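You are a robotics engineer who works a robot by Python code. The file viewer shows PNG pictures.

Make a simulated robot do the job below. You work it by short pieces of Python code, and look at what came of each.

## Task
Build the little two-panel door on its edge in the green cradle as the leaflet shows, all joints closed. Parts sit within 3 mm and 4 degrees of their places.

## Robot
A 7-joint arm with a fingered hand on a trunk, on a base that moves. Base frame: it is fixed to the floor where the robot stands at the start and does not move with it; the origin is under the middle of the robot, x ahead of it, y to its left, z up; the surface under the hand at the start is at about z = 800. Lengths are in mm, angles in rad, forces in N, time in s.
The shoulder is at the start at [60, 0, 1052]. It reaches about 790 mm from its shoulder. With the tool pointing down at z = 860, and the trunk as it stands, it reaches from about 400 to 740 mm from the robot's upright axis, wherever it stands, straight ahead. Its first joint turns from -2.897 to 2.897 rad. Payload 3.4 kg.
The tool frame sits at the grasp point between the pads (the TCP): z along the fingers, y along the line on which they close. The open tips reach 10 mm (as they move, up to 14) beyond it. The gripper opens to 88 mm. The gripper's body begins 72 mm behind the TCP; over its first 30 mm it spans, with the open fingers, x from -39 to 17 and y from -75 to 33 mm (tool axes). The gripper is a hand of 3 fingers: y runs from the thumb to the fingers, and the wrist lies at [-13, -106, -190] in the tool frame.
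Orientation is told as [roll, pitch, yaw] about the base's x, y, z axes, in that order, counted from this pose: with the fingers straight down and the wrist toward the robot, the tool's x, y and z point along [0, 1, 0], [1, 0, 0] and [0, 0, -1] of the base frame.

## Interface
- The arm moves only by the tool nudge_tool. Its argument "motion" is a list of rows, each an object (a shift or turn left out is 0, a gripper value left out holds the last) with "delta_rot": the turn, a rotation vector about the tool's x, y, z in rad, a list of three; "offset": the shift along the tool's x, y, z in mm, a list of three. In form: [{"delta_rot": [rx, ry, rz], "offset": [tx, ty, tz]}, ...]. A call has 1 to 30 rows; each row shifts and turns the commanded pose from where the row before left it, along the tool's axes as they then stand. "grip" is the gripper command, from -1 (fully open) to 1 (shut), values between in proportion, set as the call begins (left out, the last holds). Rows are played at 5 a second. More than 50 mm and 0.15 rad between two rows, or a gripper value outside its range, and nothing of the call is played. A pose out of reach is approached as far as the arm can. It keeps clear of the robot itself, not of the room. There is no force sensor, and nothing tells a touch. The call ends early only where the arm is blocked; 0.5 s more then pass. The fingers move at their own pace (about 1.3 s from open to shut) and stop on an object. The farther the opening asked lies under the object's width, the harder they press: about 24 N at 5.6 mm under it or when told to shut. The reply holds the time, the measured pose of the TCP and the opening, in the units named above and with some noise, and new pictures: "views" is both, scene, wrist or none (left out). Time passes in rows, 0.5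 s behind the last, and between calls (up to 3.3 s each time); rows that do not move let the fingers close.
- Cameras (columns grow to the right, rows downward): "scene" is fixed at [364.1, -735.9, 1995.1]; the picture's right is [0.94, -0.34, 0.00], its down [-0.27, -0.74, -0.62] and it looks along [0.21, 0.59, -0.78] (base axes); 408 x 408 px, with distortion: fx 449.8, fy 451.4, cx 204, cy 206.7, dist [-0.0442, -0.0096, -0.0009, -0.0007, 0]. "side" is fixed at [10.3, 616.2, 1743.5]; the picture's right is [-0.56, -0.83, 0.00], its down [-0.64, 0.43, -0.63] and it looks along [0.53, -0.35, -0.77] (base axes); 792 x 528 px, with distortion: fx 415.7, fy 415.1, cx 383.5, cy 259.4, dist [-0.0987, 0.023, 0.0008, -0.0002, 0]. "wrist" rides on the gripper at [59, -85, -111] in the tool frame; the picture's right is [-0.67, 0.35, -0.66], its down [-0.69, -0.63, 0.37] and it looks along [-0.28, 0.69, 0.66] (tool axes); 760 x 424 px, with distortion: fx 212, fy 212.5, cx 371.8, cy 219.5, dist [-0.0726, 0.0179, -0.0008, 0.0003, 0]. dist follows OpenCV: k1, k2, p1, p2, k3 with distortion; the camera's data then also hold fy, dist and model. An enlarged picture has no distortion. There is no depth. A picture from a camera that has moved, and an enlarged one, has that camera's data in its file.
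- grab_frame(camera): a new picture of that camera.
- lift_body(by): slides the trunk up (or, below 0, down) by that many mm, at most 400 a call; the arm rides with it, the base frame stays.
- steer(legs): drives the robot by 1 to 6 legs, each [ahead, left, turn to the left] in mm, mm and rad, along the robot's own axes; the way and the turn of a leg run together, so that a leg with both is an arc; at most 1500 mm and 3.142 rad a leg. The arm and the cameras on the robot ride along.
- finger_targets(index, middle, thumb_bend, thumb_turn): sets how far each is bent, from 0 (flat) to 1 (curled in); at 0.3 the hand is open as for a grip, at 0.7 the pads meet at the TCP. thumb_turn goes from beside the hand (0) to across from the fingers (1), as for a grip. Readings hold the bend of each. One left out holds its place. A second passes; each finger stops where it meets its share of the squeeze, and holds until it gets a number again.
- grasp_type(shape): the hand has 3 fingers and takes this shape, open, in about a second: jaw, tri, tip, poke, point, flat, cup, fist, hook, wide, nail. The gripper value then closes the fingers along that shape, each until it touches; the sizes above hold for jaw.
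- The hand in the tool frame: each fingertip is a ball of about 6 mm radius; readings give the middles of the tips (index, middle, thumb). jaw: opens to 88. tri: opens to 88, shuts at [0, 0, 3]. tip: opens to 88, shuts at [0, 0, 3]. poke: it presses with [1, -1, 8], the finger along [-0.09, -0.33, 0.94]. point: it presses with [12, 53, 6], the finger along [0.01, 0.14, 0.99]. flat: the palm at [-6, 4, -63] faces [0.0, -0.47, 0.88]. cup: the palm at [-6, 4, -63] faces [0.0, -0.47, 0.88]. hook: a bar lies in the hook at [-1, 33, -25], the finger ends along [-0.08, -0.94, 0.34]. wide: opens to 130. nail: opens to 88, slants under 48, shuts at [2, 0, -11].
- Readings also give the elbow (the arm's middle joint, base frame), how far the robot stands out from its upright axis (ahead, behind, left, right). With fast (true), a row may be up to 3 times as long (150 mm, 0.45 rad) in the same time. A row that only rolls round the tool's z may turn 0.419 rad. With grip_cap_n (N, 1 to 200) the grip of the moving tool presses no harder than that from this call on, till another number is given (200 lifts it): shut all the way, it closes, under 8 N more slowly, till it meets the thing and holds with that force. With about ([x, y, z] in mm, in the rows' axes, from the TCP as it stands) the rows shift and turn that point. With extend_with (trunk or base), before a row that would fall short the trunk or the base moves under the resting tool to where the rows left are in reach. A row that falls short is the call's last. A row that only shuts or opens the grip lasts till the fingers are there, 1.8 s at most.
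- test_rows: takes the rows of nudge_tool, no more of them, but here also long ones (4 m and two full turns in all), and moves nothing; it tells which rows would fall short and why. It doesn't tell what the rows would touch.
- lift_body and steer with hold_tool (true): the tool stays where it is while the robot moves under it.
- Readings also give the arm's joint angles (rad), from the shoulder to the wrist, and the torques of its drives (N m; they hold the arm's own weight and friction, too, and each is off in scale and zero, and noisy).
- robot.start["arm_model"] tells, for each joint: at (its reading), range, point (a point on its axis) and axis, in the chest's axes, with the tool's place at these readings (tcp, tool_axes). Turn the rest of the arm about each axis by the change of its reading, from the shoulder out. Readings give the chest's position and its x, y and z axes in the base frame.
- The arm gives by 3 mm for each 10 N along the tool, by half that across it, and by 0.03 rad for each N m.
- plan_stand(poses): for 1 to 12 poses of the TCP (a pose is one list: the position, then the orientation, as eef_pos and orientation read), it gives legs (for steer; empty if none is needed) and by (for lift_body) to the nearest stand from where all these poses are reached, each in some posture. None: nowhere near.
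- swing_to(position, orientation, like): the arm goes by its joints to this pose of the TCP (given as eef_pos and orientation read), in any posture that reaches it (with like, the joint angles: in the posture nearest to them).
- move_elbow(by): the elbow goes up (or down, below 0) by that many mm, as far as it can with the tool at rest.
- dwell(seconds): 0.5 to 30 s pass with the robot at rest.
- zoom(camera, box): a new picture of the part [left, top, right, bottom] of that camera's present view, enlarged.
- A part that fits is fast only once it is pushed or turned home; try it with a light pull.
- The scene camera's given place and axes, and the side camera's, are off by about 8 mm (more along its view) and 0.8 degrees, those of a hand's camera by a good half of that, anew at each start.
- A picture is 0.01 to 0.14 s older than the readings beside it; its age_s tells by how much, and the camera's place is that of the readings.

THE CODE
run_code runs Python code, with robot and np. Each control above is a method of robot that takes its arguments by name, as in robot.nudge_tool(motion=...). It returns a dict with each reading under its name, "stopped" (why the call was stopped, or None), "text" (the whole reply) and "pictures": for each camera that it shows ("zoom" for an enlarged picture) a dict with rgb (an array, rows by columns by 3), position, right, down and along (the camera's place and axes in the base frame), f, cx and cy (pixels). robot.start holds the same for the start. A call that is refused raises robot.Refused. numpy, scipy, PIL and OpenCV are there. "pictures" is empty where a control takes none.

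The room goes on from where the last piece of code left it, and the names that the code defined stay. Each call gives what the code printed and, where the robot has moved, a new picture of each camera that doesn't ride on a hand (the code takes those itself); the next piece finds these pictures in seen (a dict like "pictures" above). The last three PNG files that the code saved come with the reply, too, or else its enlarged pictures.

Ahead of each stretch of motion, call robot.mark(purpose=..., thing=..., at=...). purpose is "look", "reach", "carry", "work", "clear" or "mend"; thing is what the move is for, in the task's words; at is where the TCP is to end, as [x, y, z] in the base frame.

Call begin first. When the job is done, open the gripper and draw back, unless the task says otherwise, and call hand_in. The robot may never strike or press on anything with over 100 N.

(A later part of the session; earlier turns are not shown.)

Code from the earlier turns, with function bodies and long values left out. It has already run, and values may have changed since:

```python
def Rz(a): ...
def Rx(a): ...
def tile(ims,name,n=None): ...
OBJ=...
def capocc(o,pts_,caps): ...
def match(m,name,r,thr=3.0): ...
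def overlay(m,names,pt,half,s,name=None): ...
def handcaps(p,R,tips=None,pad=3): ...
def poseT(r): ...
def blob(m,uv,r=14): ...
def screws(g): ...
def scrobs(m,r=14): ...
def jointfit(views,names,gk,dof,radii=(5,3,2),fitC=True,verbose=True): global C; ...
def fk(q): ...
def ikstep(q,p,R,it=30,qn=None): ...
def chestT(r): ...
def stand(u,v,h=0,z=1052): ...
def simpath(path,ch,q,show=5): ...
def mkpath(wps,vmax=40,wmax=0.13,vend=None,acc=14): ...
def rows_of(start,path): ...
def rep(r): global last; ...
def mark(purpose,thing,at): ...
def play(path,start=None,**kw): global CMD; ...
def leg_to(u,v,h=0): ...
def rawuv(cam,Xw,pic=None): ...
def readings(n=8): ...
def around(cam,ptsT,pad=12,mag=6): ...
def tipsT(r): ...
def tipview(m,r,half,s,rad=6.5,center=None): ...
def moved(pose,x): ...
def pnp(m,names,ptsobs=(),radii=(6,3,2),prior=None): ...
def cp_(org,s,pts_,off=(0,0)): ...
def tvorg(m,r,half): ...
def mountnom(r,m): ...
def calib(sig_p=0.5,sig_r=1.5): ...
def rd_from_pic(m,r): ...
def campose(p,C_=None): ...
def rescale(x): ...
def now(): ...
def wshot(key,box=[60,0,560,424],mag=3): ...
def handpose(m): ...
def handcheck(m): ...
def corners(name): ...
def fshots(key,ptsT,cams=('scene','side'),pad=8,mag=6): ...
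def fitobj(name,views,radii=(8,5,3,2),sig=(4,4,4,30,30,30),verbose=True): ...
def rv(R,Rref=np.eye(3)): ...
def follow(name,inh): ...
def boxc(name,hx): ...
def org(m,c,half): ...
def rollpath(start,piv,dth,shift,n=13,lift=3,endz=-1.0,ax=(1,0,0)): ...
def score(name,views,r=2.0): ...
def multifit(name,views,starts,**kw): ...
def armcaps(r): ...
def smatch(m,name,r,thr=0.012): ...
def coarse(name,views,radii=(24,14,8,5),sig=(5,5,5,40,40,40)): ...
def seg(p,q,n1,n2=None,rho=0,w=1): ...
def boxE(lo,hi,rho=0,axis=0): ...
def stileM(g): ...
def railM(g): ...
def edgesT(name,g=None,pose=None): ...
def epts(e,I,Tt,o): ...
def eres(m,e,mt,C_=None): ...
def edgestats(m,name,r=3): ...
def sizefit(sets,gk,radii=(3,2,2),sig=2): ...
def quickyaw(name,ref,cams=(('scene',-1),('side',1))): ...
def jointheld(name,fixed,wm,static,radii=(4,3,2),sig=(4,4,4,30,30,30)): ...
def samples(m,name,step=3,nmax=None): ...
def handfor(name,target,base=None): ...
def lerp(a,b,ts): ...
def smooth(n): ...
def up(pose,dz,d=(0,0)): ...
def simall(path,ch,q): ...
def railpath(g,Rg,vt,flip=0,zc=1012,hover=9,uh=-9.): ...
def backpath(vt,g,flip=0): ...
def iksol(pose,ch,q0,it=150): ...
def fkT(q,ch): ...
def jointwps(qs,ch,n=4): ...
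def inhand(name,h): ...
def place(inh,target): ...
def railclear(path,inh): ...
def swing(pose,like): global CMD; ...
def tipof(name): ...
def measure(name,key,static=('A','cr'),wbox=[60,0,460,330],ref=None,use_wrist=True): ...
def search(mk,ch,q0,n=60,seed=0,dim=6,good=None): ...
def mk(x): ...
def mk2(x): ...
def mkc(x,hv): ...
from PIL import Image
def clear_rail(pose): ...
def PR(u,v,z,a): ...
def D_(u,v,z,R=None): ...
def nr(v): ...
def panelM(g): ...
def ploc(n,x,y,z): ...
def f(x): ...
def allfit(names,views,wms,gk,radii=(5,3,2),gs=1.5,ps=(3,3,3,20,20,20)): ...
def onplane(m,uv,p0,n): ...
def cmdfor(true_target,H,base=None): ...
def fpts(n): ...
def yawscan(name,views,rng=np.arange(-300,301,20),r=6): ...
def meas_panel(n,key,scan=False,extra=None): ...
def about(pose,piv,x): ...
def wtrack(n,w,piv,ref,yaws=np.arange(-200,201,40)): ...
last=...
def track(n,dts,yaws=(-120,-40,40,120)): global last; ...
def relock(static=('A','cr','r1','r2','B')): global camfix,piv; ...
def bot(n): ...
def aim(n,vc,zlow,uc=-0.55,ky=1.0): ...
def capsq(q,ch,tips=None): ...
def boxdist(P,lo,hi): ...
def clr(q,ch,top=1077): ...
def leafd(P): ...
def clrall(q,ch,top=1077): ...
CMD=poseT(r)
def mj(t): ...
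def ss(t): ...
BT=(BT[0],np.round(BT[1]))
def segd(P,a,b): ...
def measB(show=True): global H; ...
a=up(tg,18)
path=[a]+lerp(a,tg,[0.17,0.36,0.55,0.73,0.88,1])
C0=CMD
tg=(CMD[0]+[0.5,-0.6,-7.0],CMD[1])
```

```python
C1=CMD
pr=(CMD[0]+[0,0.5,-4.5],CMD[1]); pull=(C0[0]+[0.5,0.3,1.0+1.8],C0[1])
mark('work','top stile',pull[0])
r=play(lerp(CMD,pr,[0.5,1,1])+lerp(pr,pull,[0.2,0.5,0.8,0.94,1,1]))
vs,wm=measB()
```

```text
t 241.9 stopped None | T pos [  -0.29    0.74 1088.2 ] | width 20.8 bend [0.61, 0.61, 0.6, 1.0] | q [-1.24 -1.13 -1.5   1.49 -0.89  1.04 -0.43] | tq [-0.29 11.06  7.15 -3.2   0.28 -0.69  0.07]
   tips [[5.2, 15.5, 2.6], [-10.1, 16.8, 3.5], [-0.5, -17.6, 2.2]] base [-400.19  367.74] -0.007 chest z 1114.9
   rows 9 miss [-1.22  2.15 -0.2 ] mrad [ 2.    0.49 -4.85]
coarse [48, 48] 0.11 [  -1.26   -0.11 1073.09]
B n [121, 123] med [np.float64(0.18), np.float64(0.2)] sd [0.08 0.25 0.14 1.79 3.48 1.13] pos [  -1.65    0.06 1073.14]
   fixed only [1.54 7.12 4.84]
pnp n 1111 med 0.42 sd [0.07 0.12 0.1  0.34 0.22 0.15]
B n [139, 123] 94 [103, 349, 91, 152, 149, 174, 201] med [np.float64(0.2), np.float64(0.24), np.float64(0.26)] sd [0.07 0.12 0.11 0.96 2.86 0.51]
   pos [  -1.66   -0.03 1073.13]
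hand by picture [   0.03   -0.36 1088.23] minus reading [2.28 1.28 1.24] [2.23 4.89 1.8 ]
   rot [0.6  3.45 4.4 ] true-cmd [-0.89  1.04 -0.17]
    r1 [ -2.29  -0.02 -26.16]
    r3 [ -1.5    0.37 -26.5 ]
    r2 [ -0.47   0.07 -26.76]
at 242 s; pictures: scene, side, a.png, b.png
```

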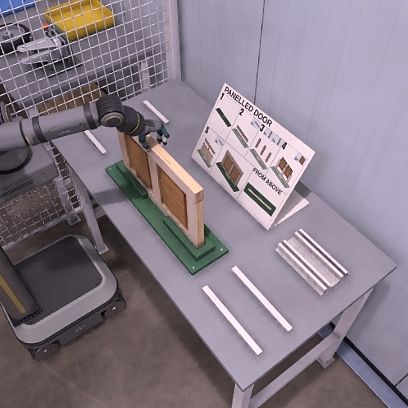

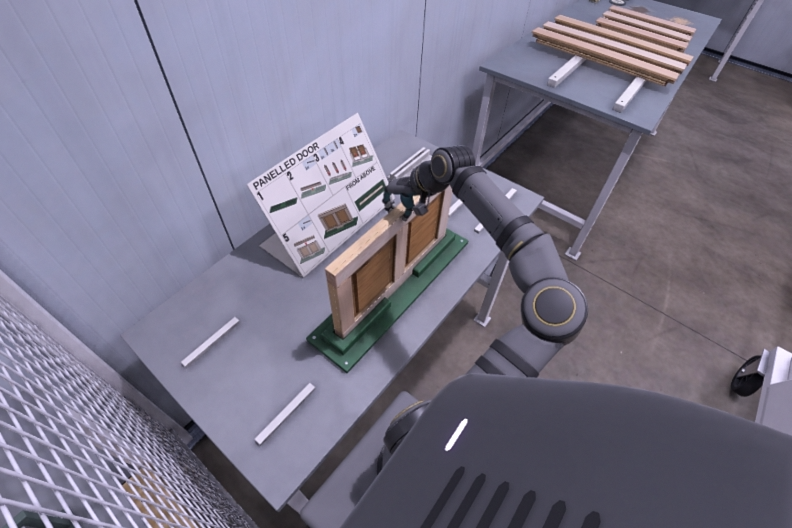

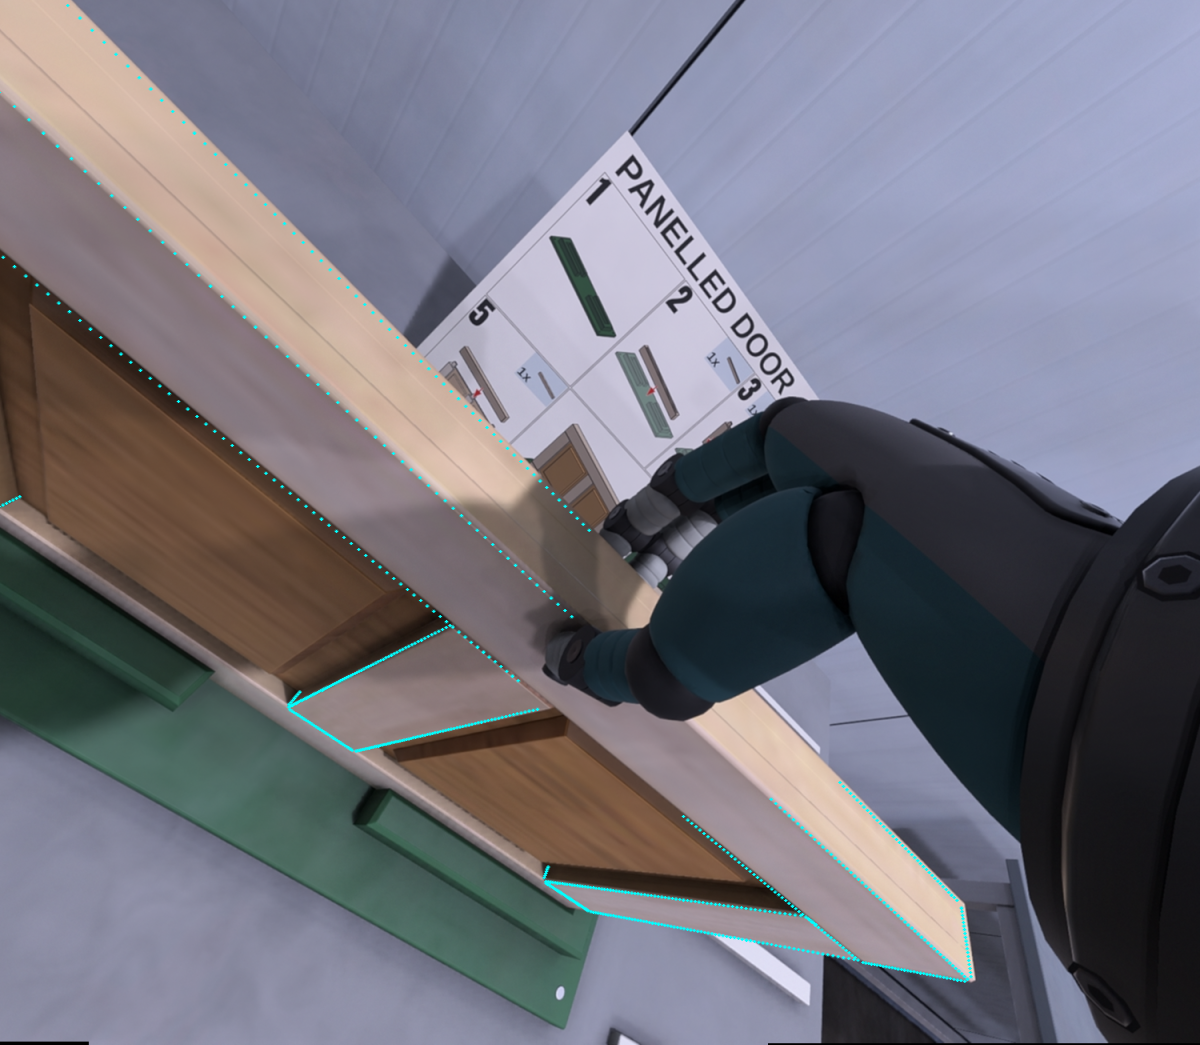

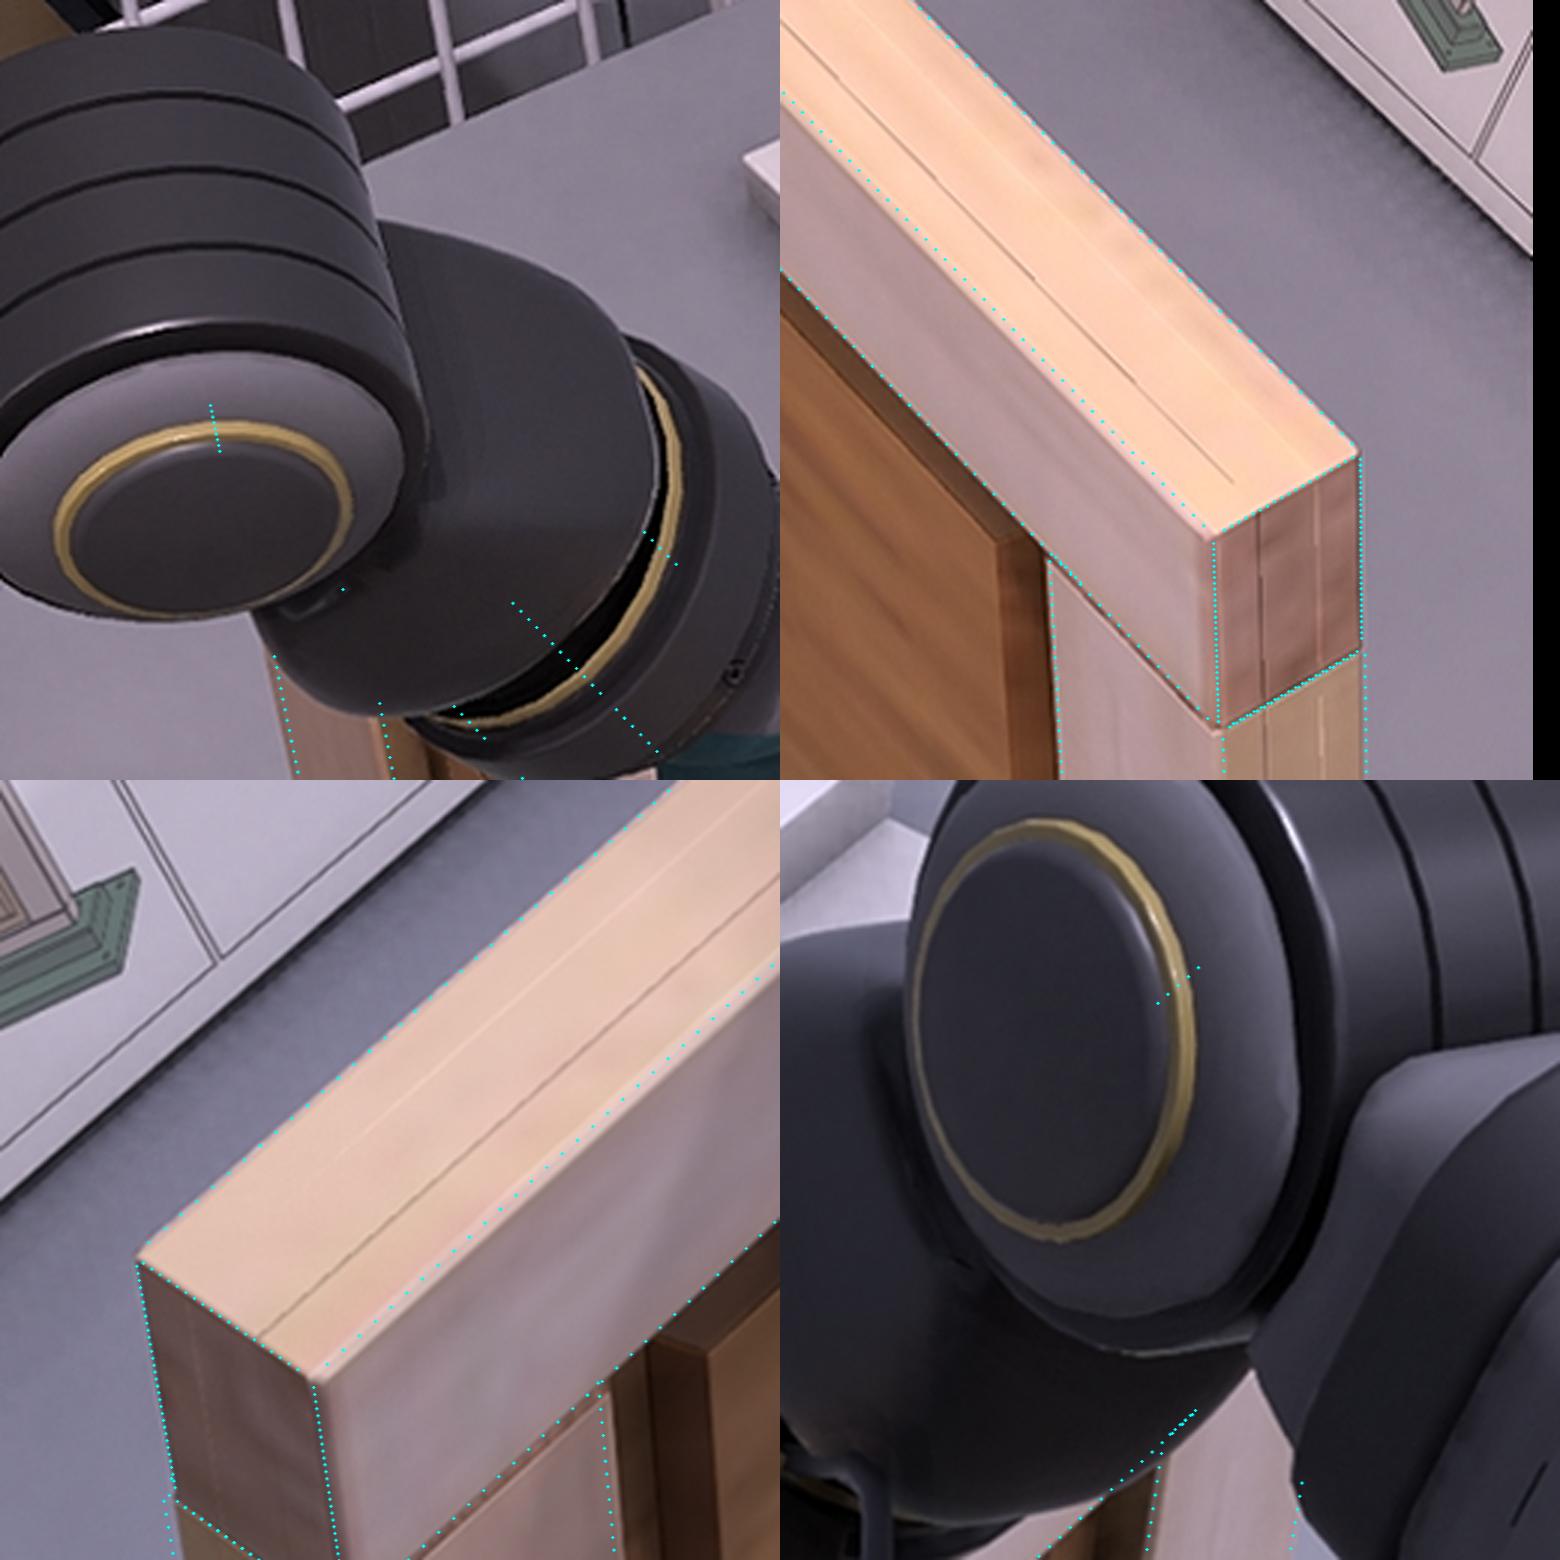

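```python
st=(C0[0]+[1.5,0.4,-1.5],C0[1])
mark('work','top stile',st[0])
r=play(lerp(CMD,st,[0.4,0.8,1]),grip_cap_n=7.5)
vs,wm=measB(False)
W=[CMD,up(CMD,32),(np.array([-40,25,1165.]),CMD[1]),(np.array([-75,90,1200.]),Rz(-0.25)@CMD[1])]
path=mkpath(W,vmax=35)
ch=chestT(last); Q,e,EL=simall(path,ch,last['joint angles']); print(len(path),e,Q[-1].round(2),np.round([clr(q,ch,1096)[0] for q in Q]))
print(robot.test_rows(motion=rows_of(CMD,path))['text'])
```

```text
t 243.2 stopped None | T pos [   0.57    1.53 1087.1 ] | width 23.6 bend [0.6, 0.6, 0.58, 1.0] | q [-1.24 -1.13 -1.5   1.49 -0.89  1.04 -0.43] | tq [-0.2   9.43  5.1  -1.62  0.28 -0.05  0.06]
   tips [[6.0, 15.9, 3.6], [-8.5, 17.4, 2.7], [0.4, -18.2, 1.4]] base [-400.19  367.74] -0.007 chest z 1115.2
   rows 3 miss [-1.36  2.83  3.  ] mrad [ 0.99 -0.5  -2.88]
coarse [47, 47] 0.1 [  -0.72    0.61 1073.04]
B n [120, 124] med [np.float64(0.18), np.float64(0.21)] sd [0.09 0.24 0.14 1.79 3.53 1.12] pos [  -1.05    0.42 1073.09]
   fixed only [1.05 6.24 1.84]
pnp n 1207 med 0.5 sd [0.08 0.13 0.08 0.32 0.24 0.15]
B n [138, 122] 155 [104, 355, 99, 149, 151, 195, 210] med [np.float64(0.21), np.float64(0.22), np.float64(0.46)] sd [0.07 0.11 0.11 0.74 2.84 0.49]
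   pos [  -1.03   -0.09 1073.11]
hand by picture [   0.      0.52 1087.18] minus reading [ 0.1  -0.34  0.21] [-0.12  0.91 -0.55]
   rot [-2.92 11.31 -0.67] true-cmd [-1.92  1.82  3.07]
    r1 [ -0.84  -0.15 -26.87]
    r3 [ -1.05   0.24 -26.51]
    r2 [ -1.02  -0.06 -26.08]
8 0.04801456124400111 [-0.62 -0.73 -1.06  1.83 -0.55  1.03 -0.17] [ 11.   8.  17.  39.  58.  79.  92. 100. 103.]
every row is in reach
fingertips at the last pose, as now bent (base frame): [[463.0, 284.0, 1197.0], [464.0, 269.0, 1198.0], [428.0, 277.0, 1198.0]]
at 243 s; pictures: scene, side, 1432_zoom.png, 1433_zoom.png, 1434_zoom.png
```

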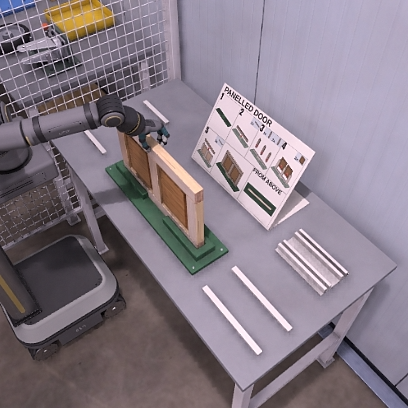

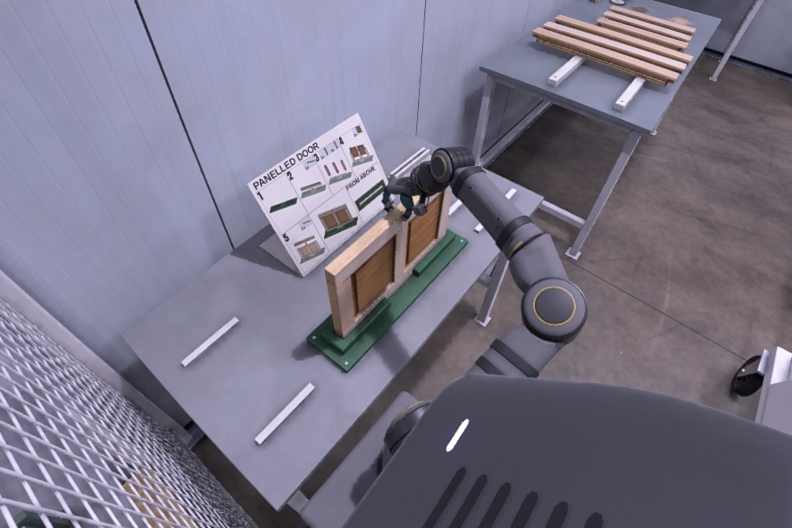

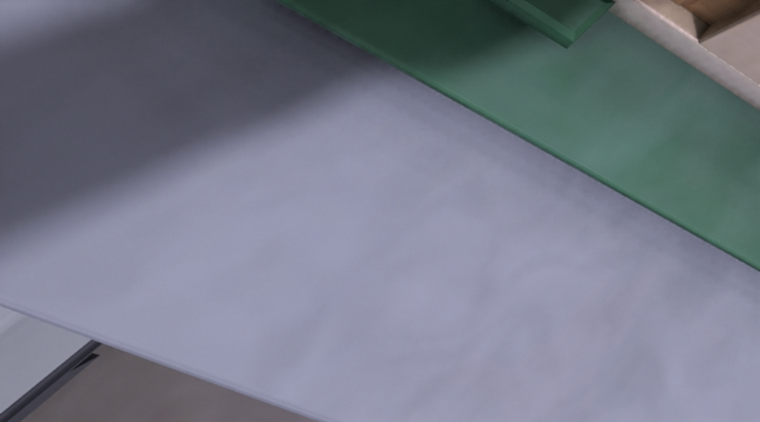

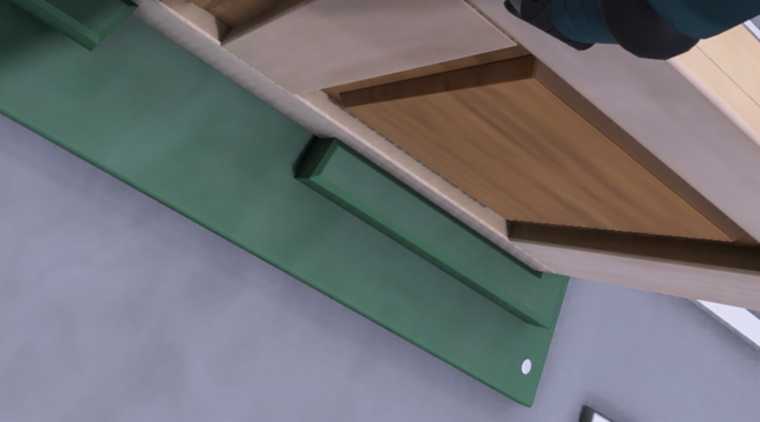

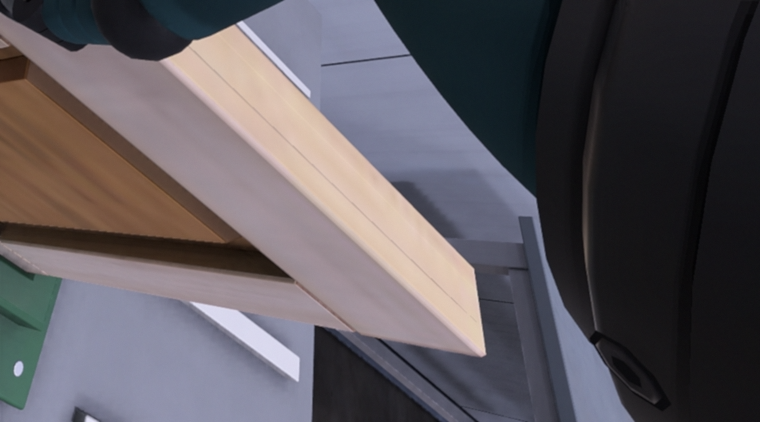

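```python
W=[CMD,up(CMD,34),(np.array([-40,25,1168.]),CMD[1]),(np.array([-90,100,1215.]),Rz(-0.3)@CMD[1])]
path=mkpath(W,vmax=35)
t=robot.test_rows(motion=rows_of(CMD,path))['text']; print(t)
if t.startswith('every row'):
    mark('clear','top stile',path[-1][0])
    r=play([CMD,CMD]+path,grip=-1,grip_cap_n=200)
    vs1=fshots('fin',np.r_[corners('B'),corners('A'),corners('r1'),corners('r2')],mag=6,pad=14)
    wm=wshot('finw',[0,0,640,424],3)
    NOM={'A':(-0.5,-0.2,838.9),'r1':(-0.5,196.85,956.05),'r3':(-0.5,-0.2,956.05),'r2':(-0.5,-197.25,956.05),'p1':(-0.5,98.3,955.5),'p2':(-0.5,-98.7,955.5),'B':(-0.5,-0.2,1073.15)}
    for n in NOM:
        fitobj(n,vs1,radii=(3,2,2),sig=(1,1,1,8,8,8),verbose=False); R=OBJ[n][1]
        print(n,OBJ[n][0].round(1),'off',(OBJ[n][0]-NOM[n]).round(1),'deg',np.degrees(rv(R,np.round(R))/1e3).round(2))
    tile([m['rgb'] for m in vs1],'/tmp/c.png'); Image.fromarray(wm['rgb']).save('/tmp/a.png')
```

```text
every row is in reach
fingertips at the last pose, as now bent (base frame): [[446.0, 288.0, 1212.0], [447.0, 273.0, 1213.0], [411.0, 283.0, 1213.0]]
t 251.6 stopped None | T pos [ -91.96  101.07 1216.5 ] | width 81.7 bend [0.31, 0.3, 0.33, 0.97] | q [-0.66 -0.88 -0.95  1.85 -0.74  1.16  0.02] | tq [-0.43  4.91  3.85 -4.66  0.01 -0.52  0.01]
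   tips [[5.2, 49.4, 2.3], [-8.5, 49.6, 2.5], [0.8, -50.1, 1.2]] base [-400.19  367.74] -0.007 chest z 1115.4
   rows 11 miss [-1.96  1.07  1.5 ] mrad [-2.71  1.39 -0.98]
A [ -0.3  -0.1 837.2] off [ 0.2  0.1 -1.7] deg [-0.02 -0.67 -0.04]
r1 [ -0.7 197.2 955.6] off [-0.2  0.4 -0.4] deg [ 0.11  0.07 -0.07]
r3 [ -0.9  -0.6 955.1] off [-0.4 -0.4 -0.9] deg [-0.03  0.05  1.01]
r2 [  -0.7 -197.4  955.2] off [-0.2 -0.2 -0.8] deg [-0.39  0.2   1.46]
p1 [ -1.1  98.4 955.5] off [-0.6  0.1  0. ] deg [-0.02  0.1  -0.05]
p2 [ -1.1 -99.6 955.2] off [-0.6 -0.9 -0.3] deg [-0.26  0.07 -0.23]
B [  -0.5    0.1 1072.9] off [ 0.   0.3 -0.2] deg [0.03 0.48 0.05]
at 257 s; pictures: scene, side, c.png
```

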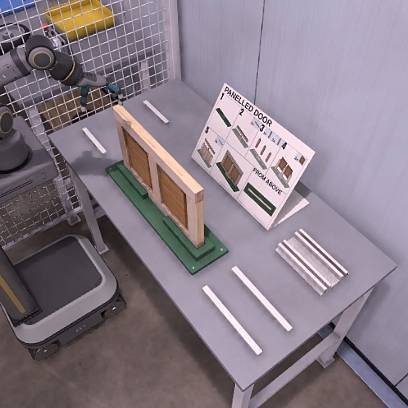

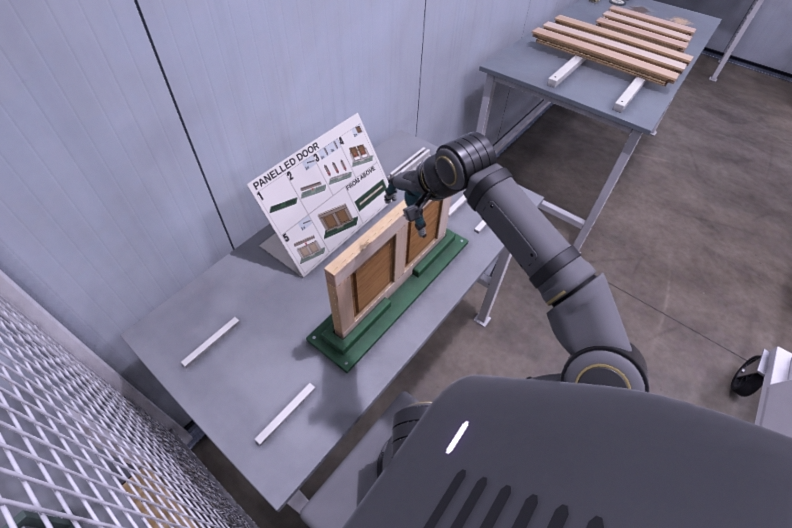

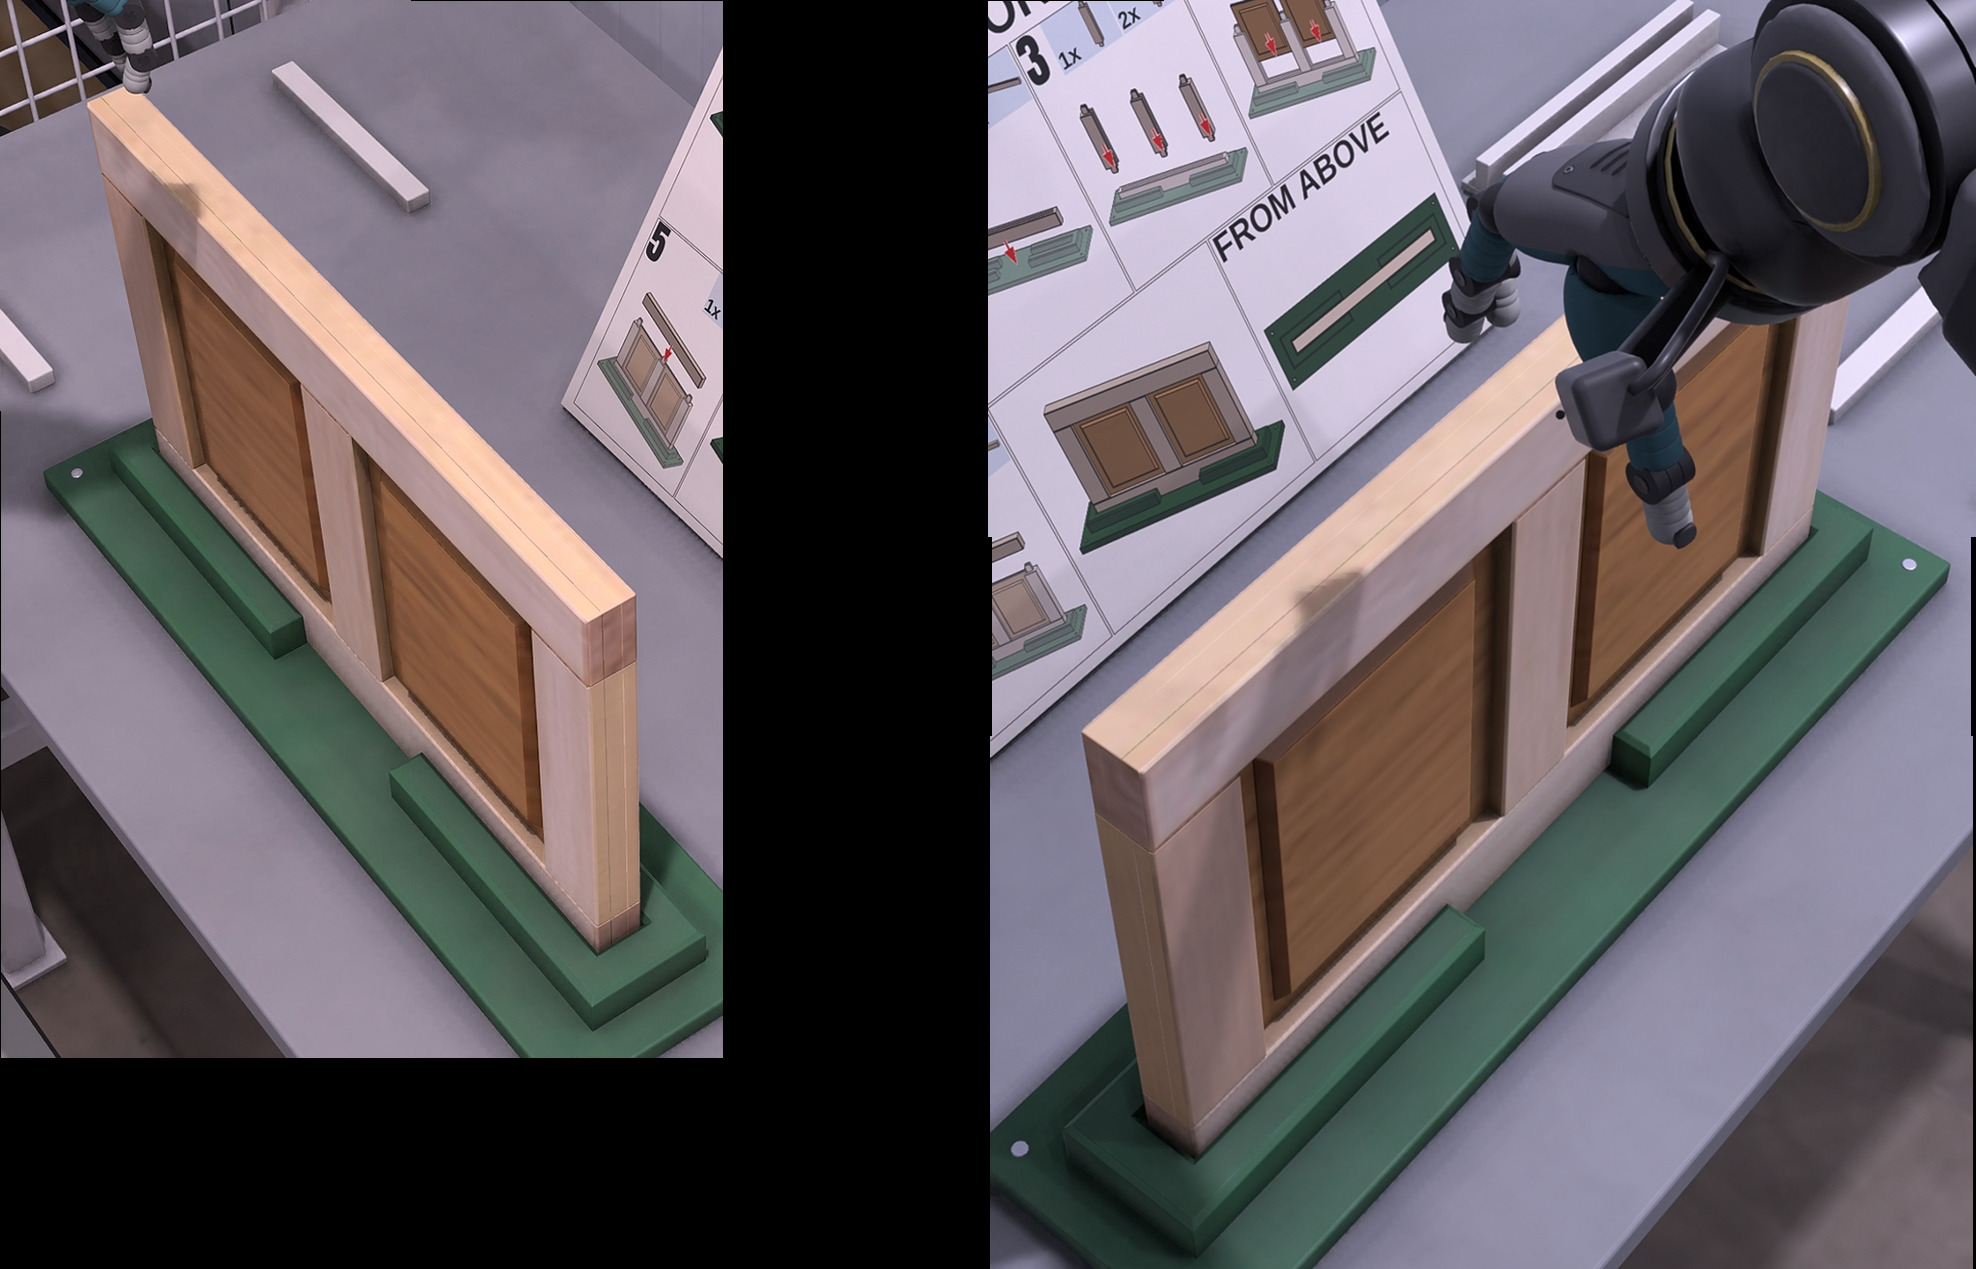

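Request:
hand_in()

```text
Handed in.
```

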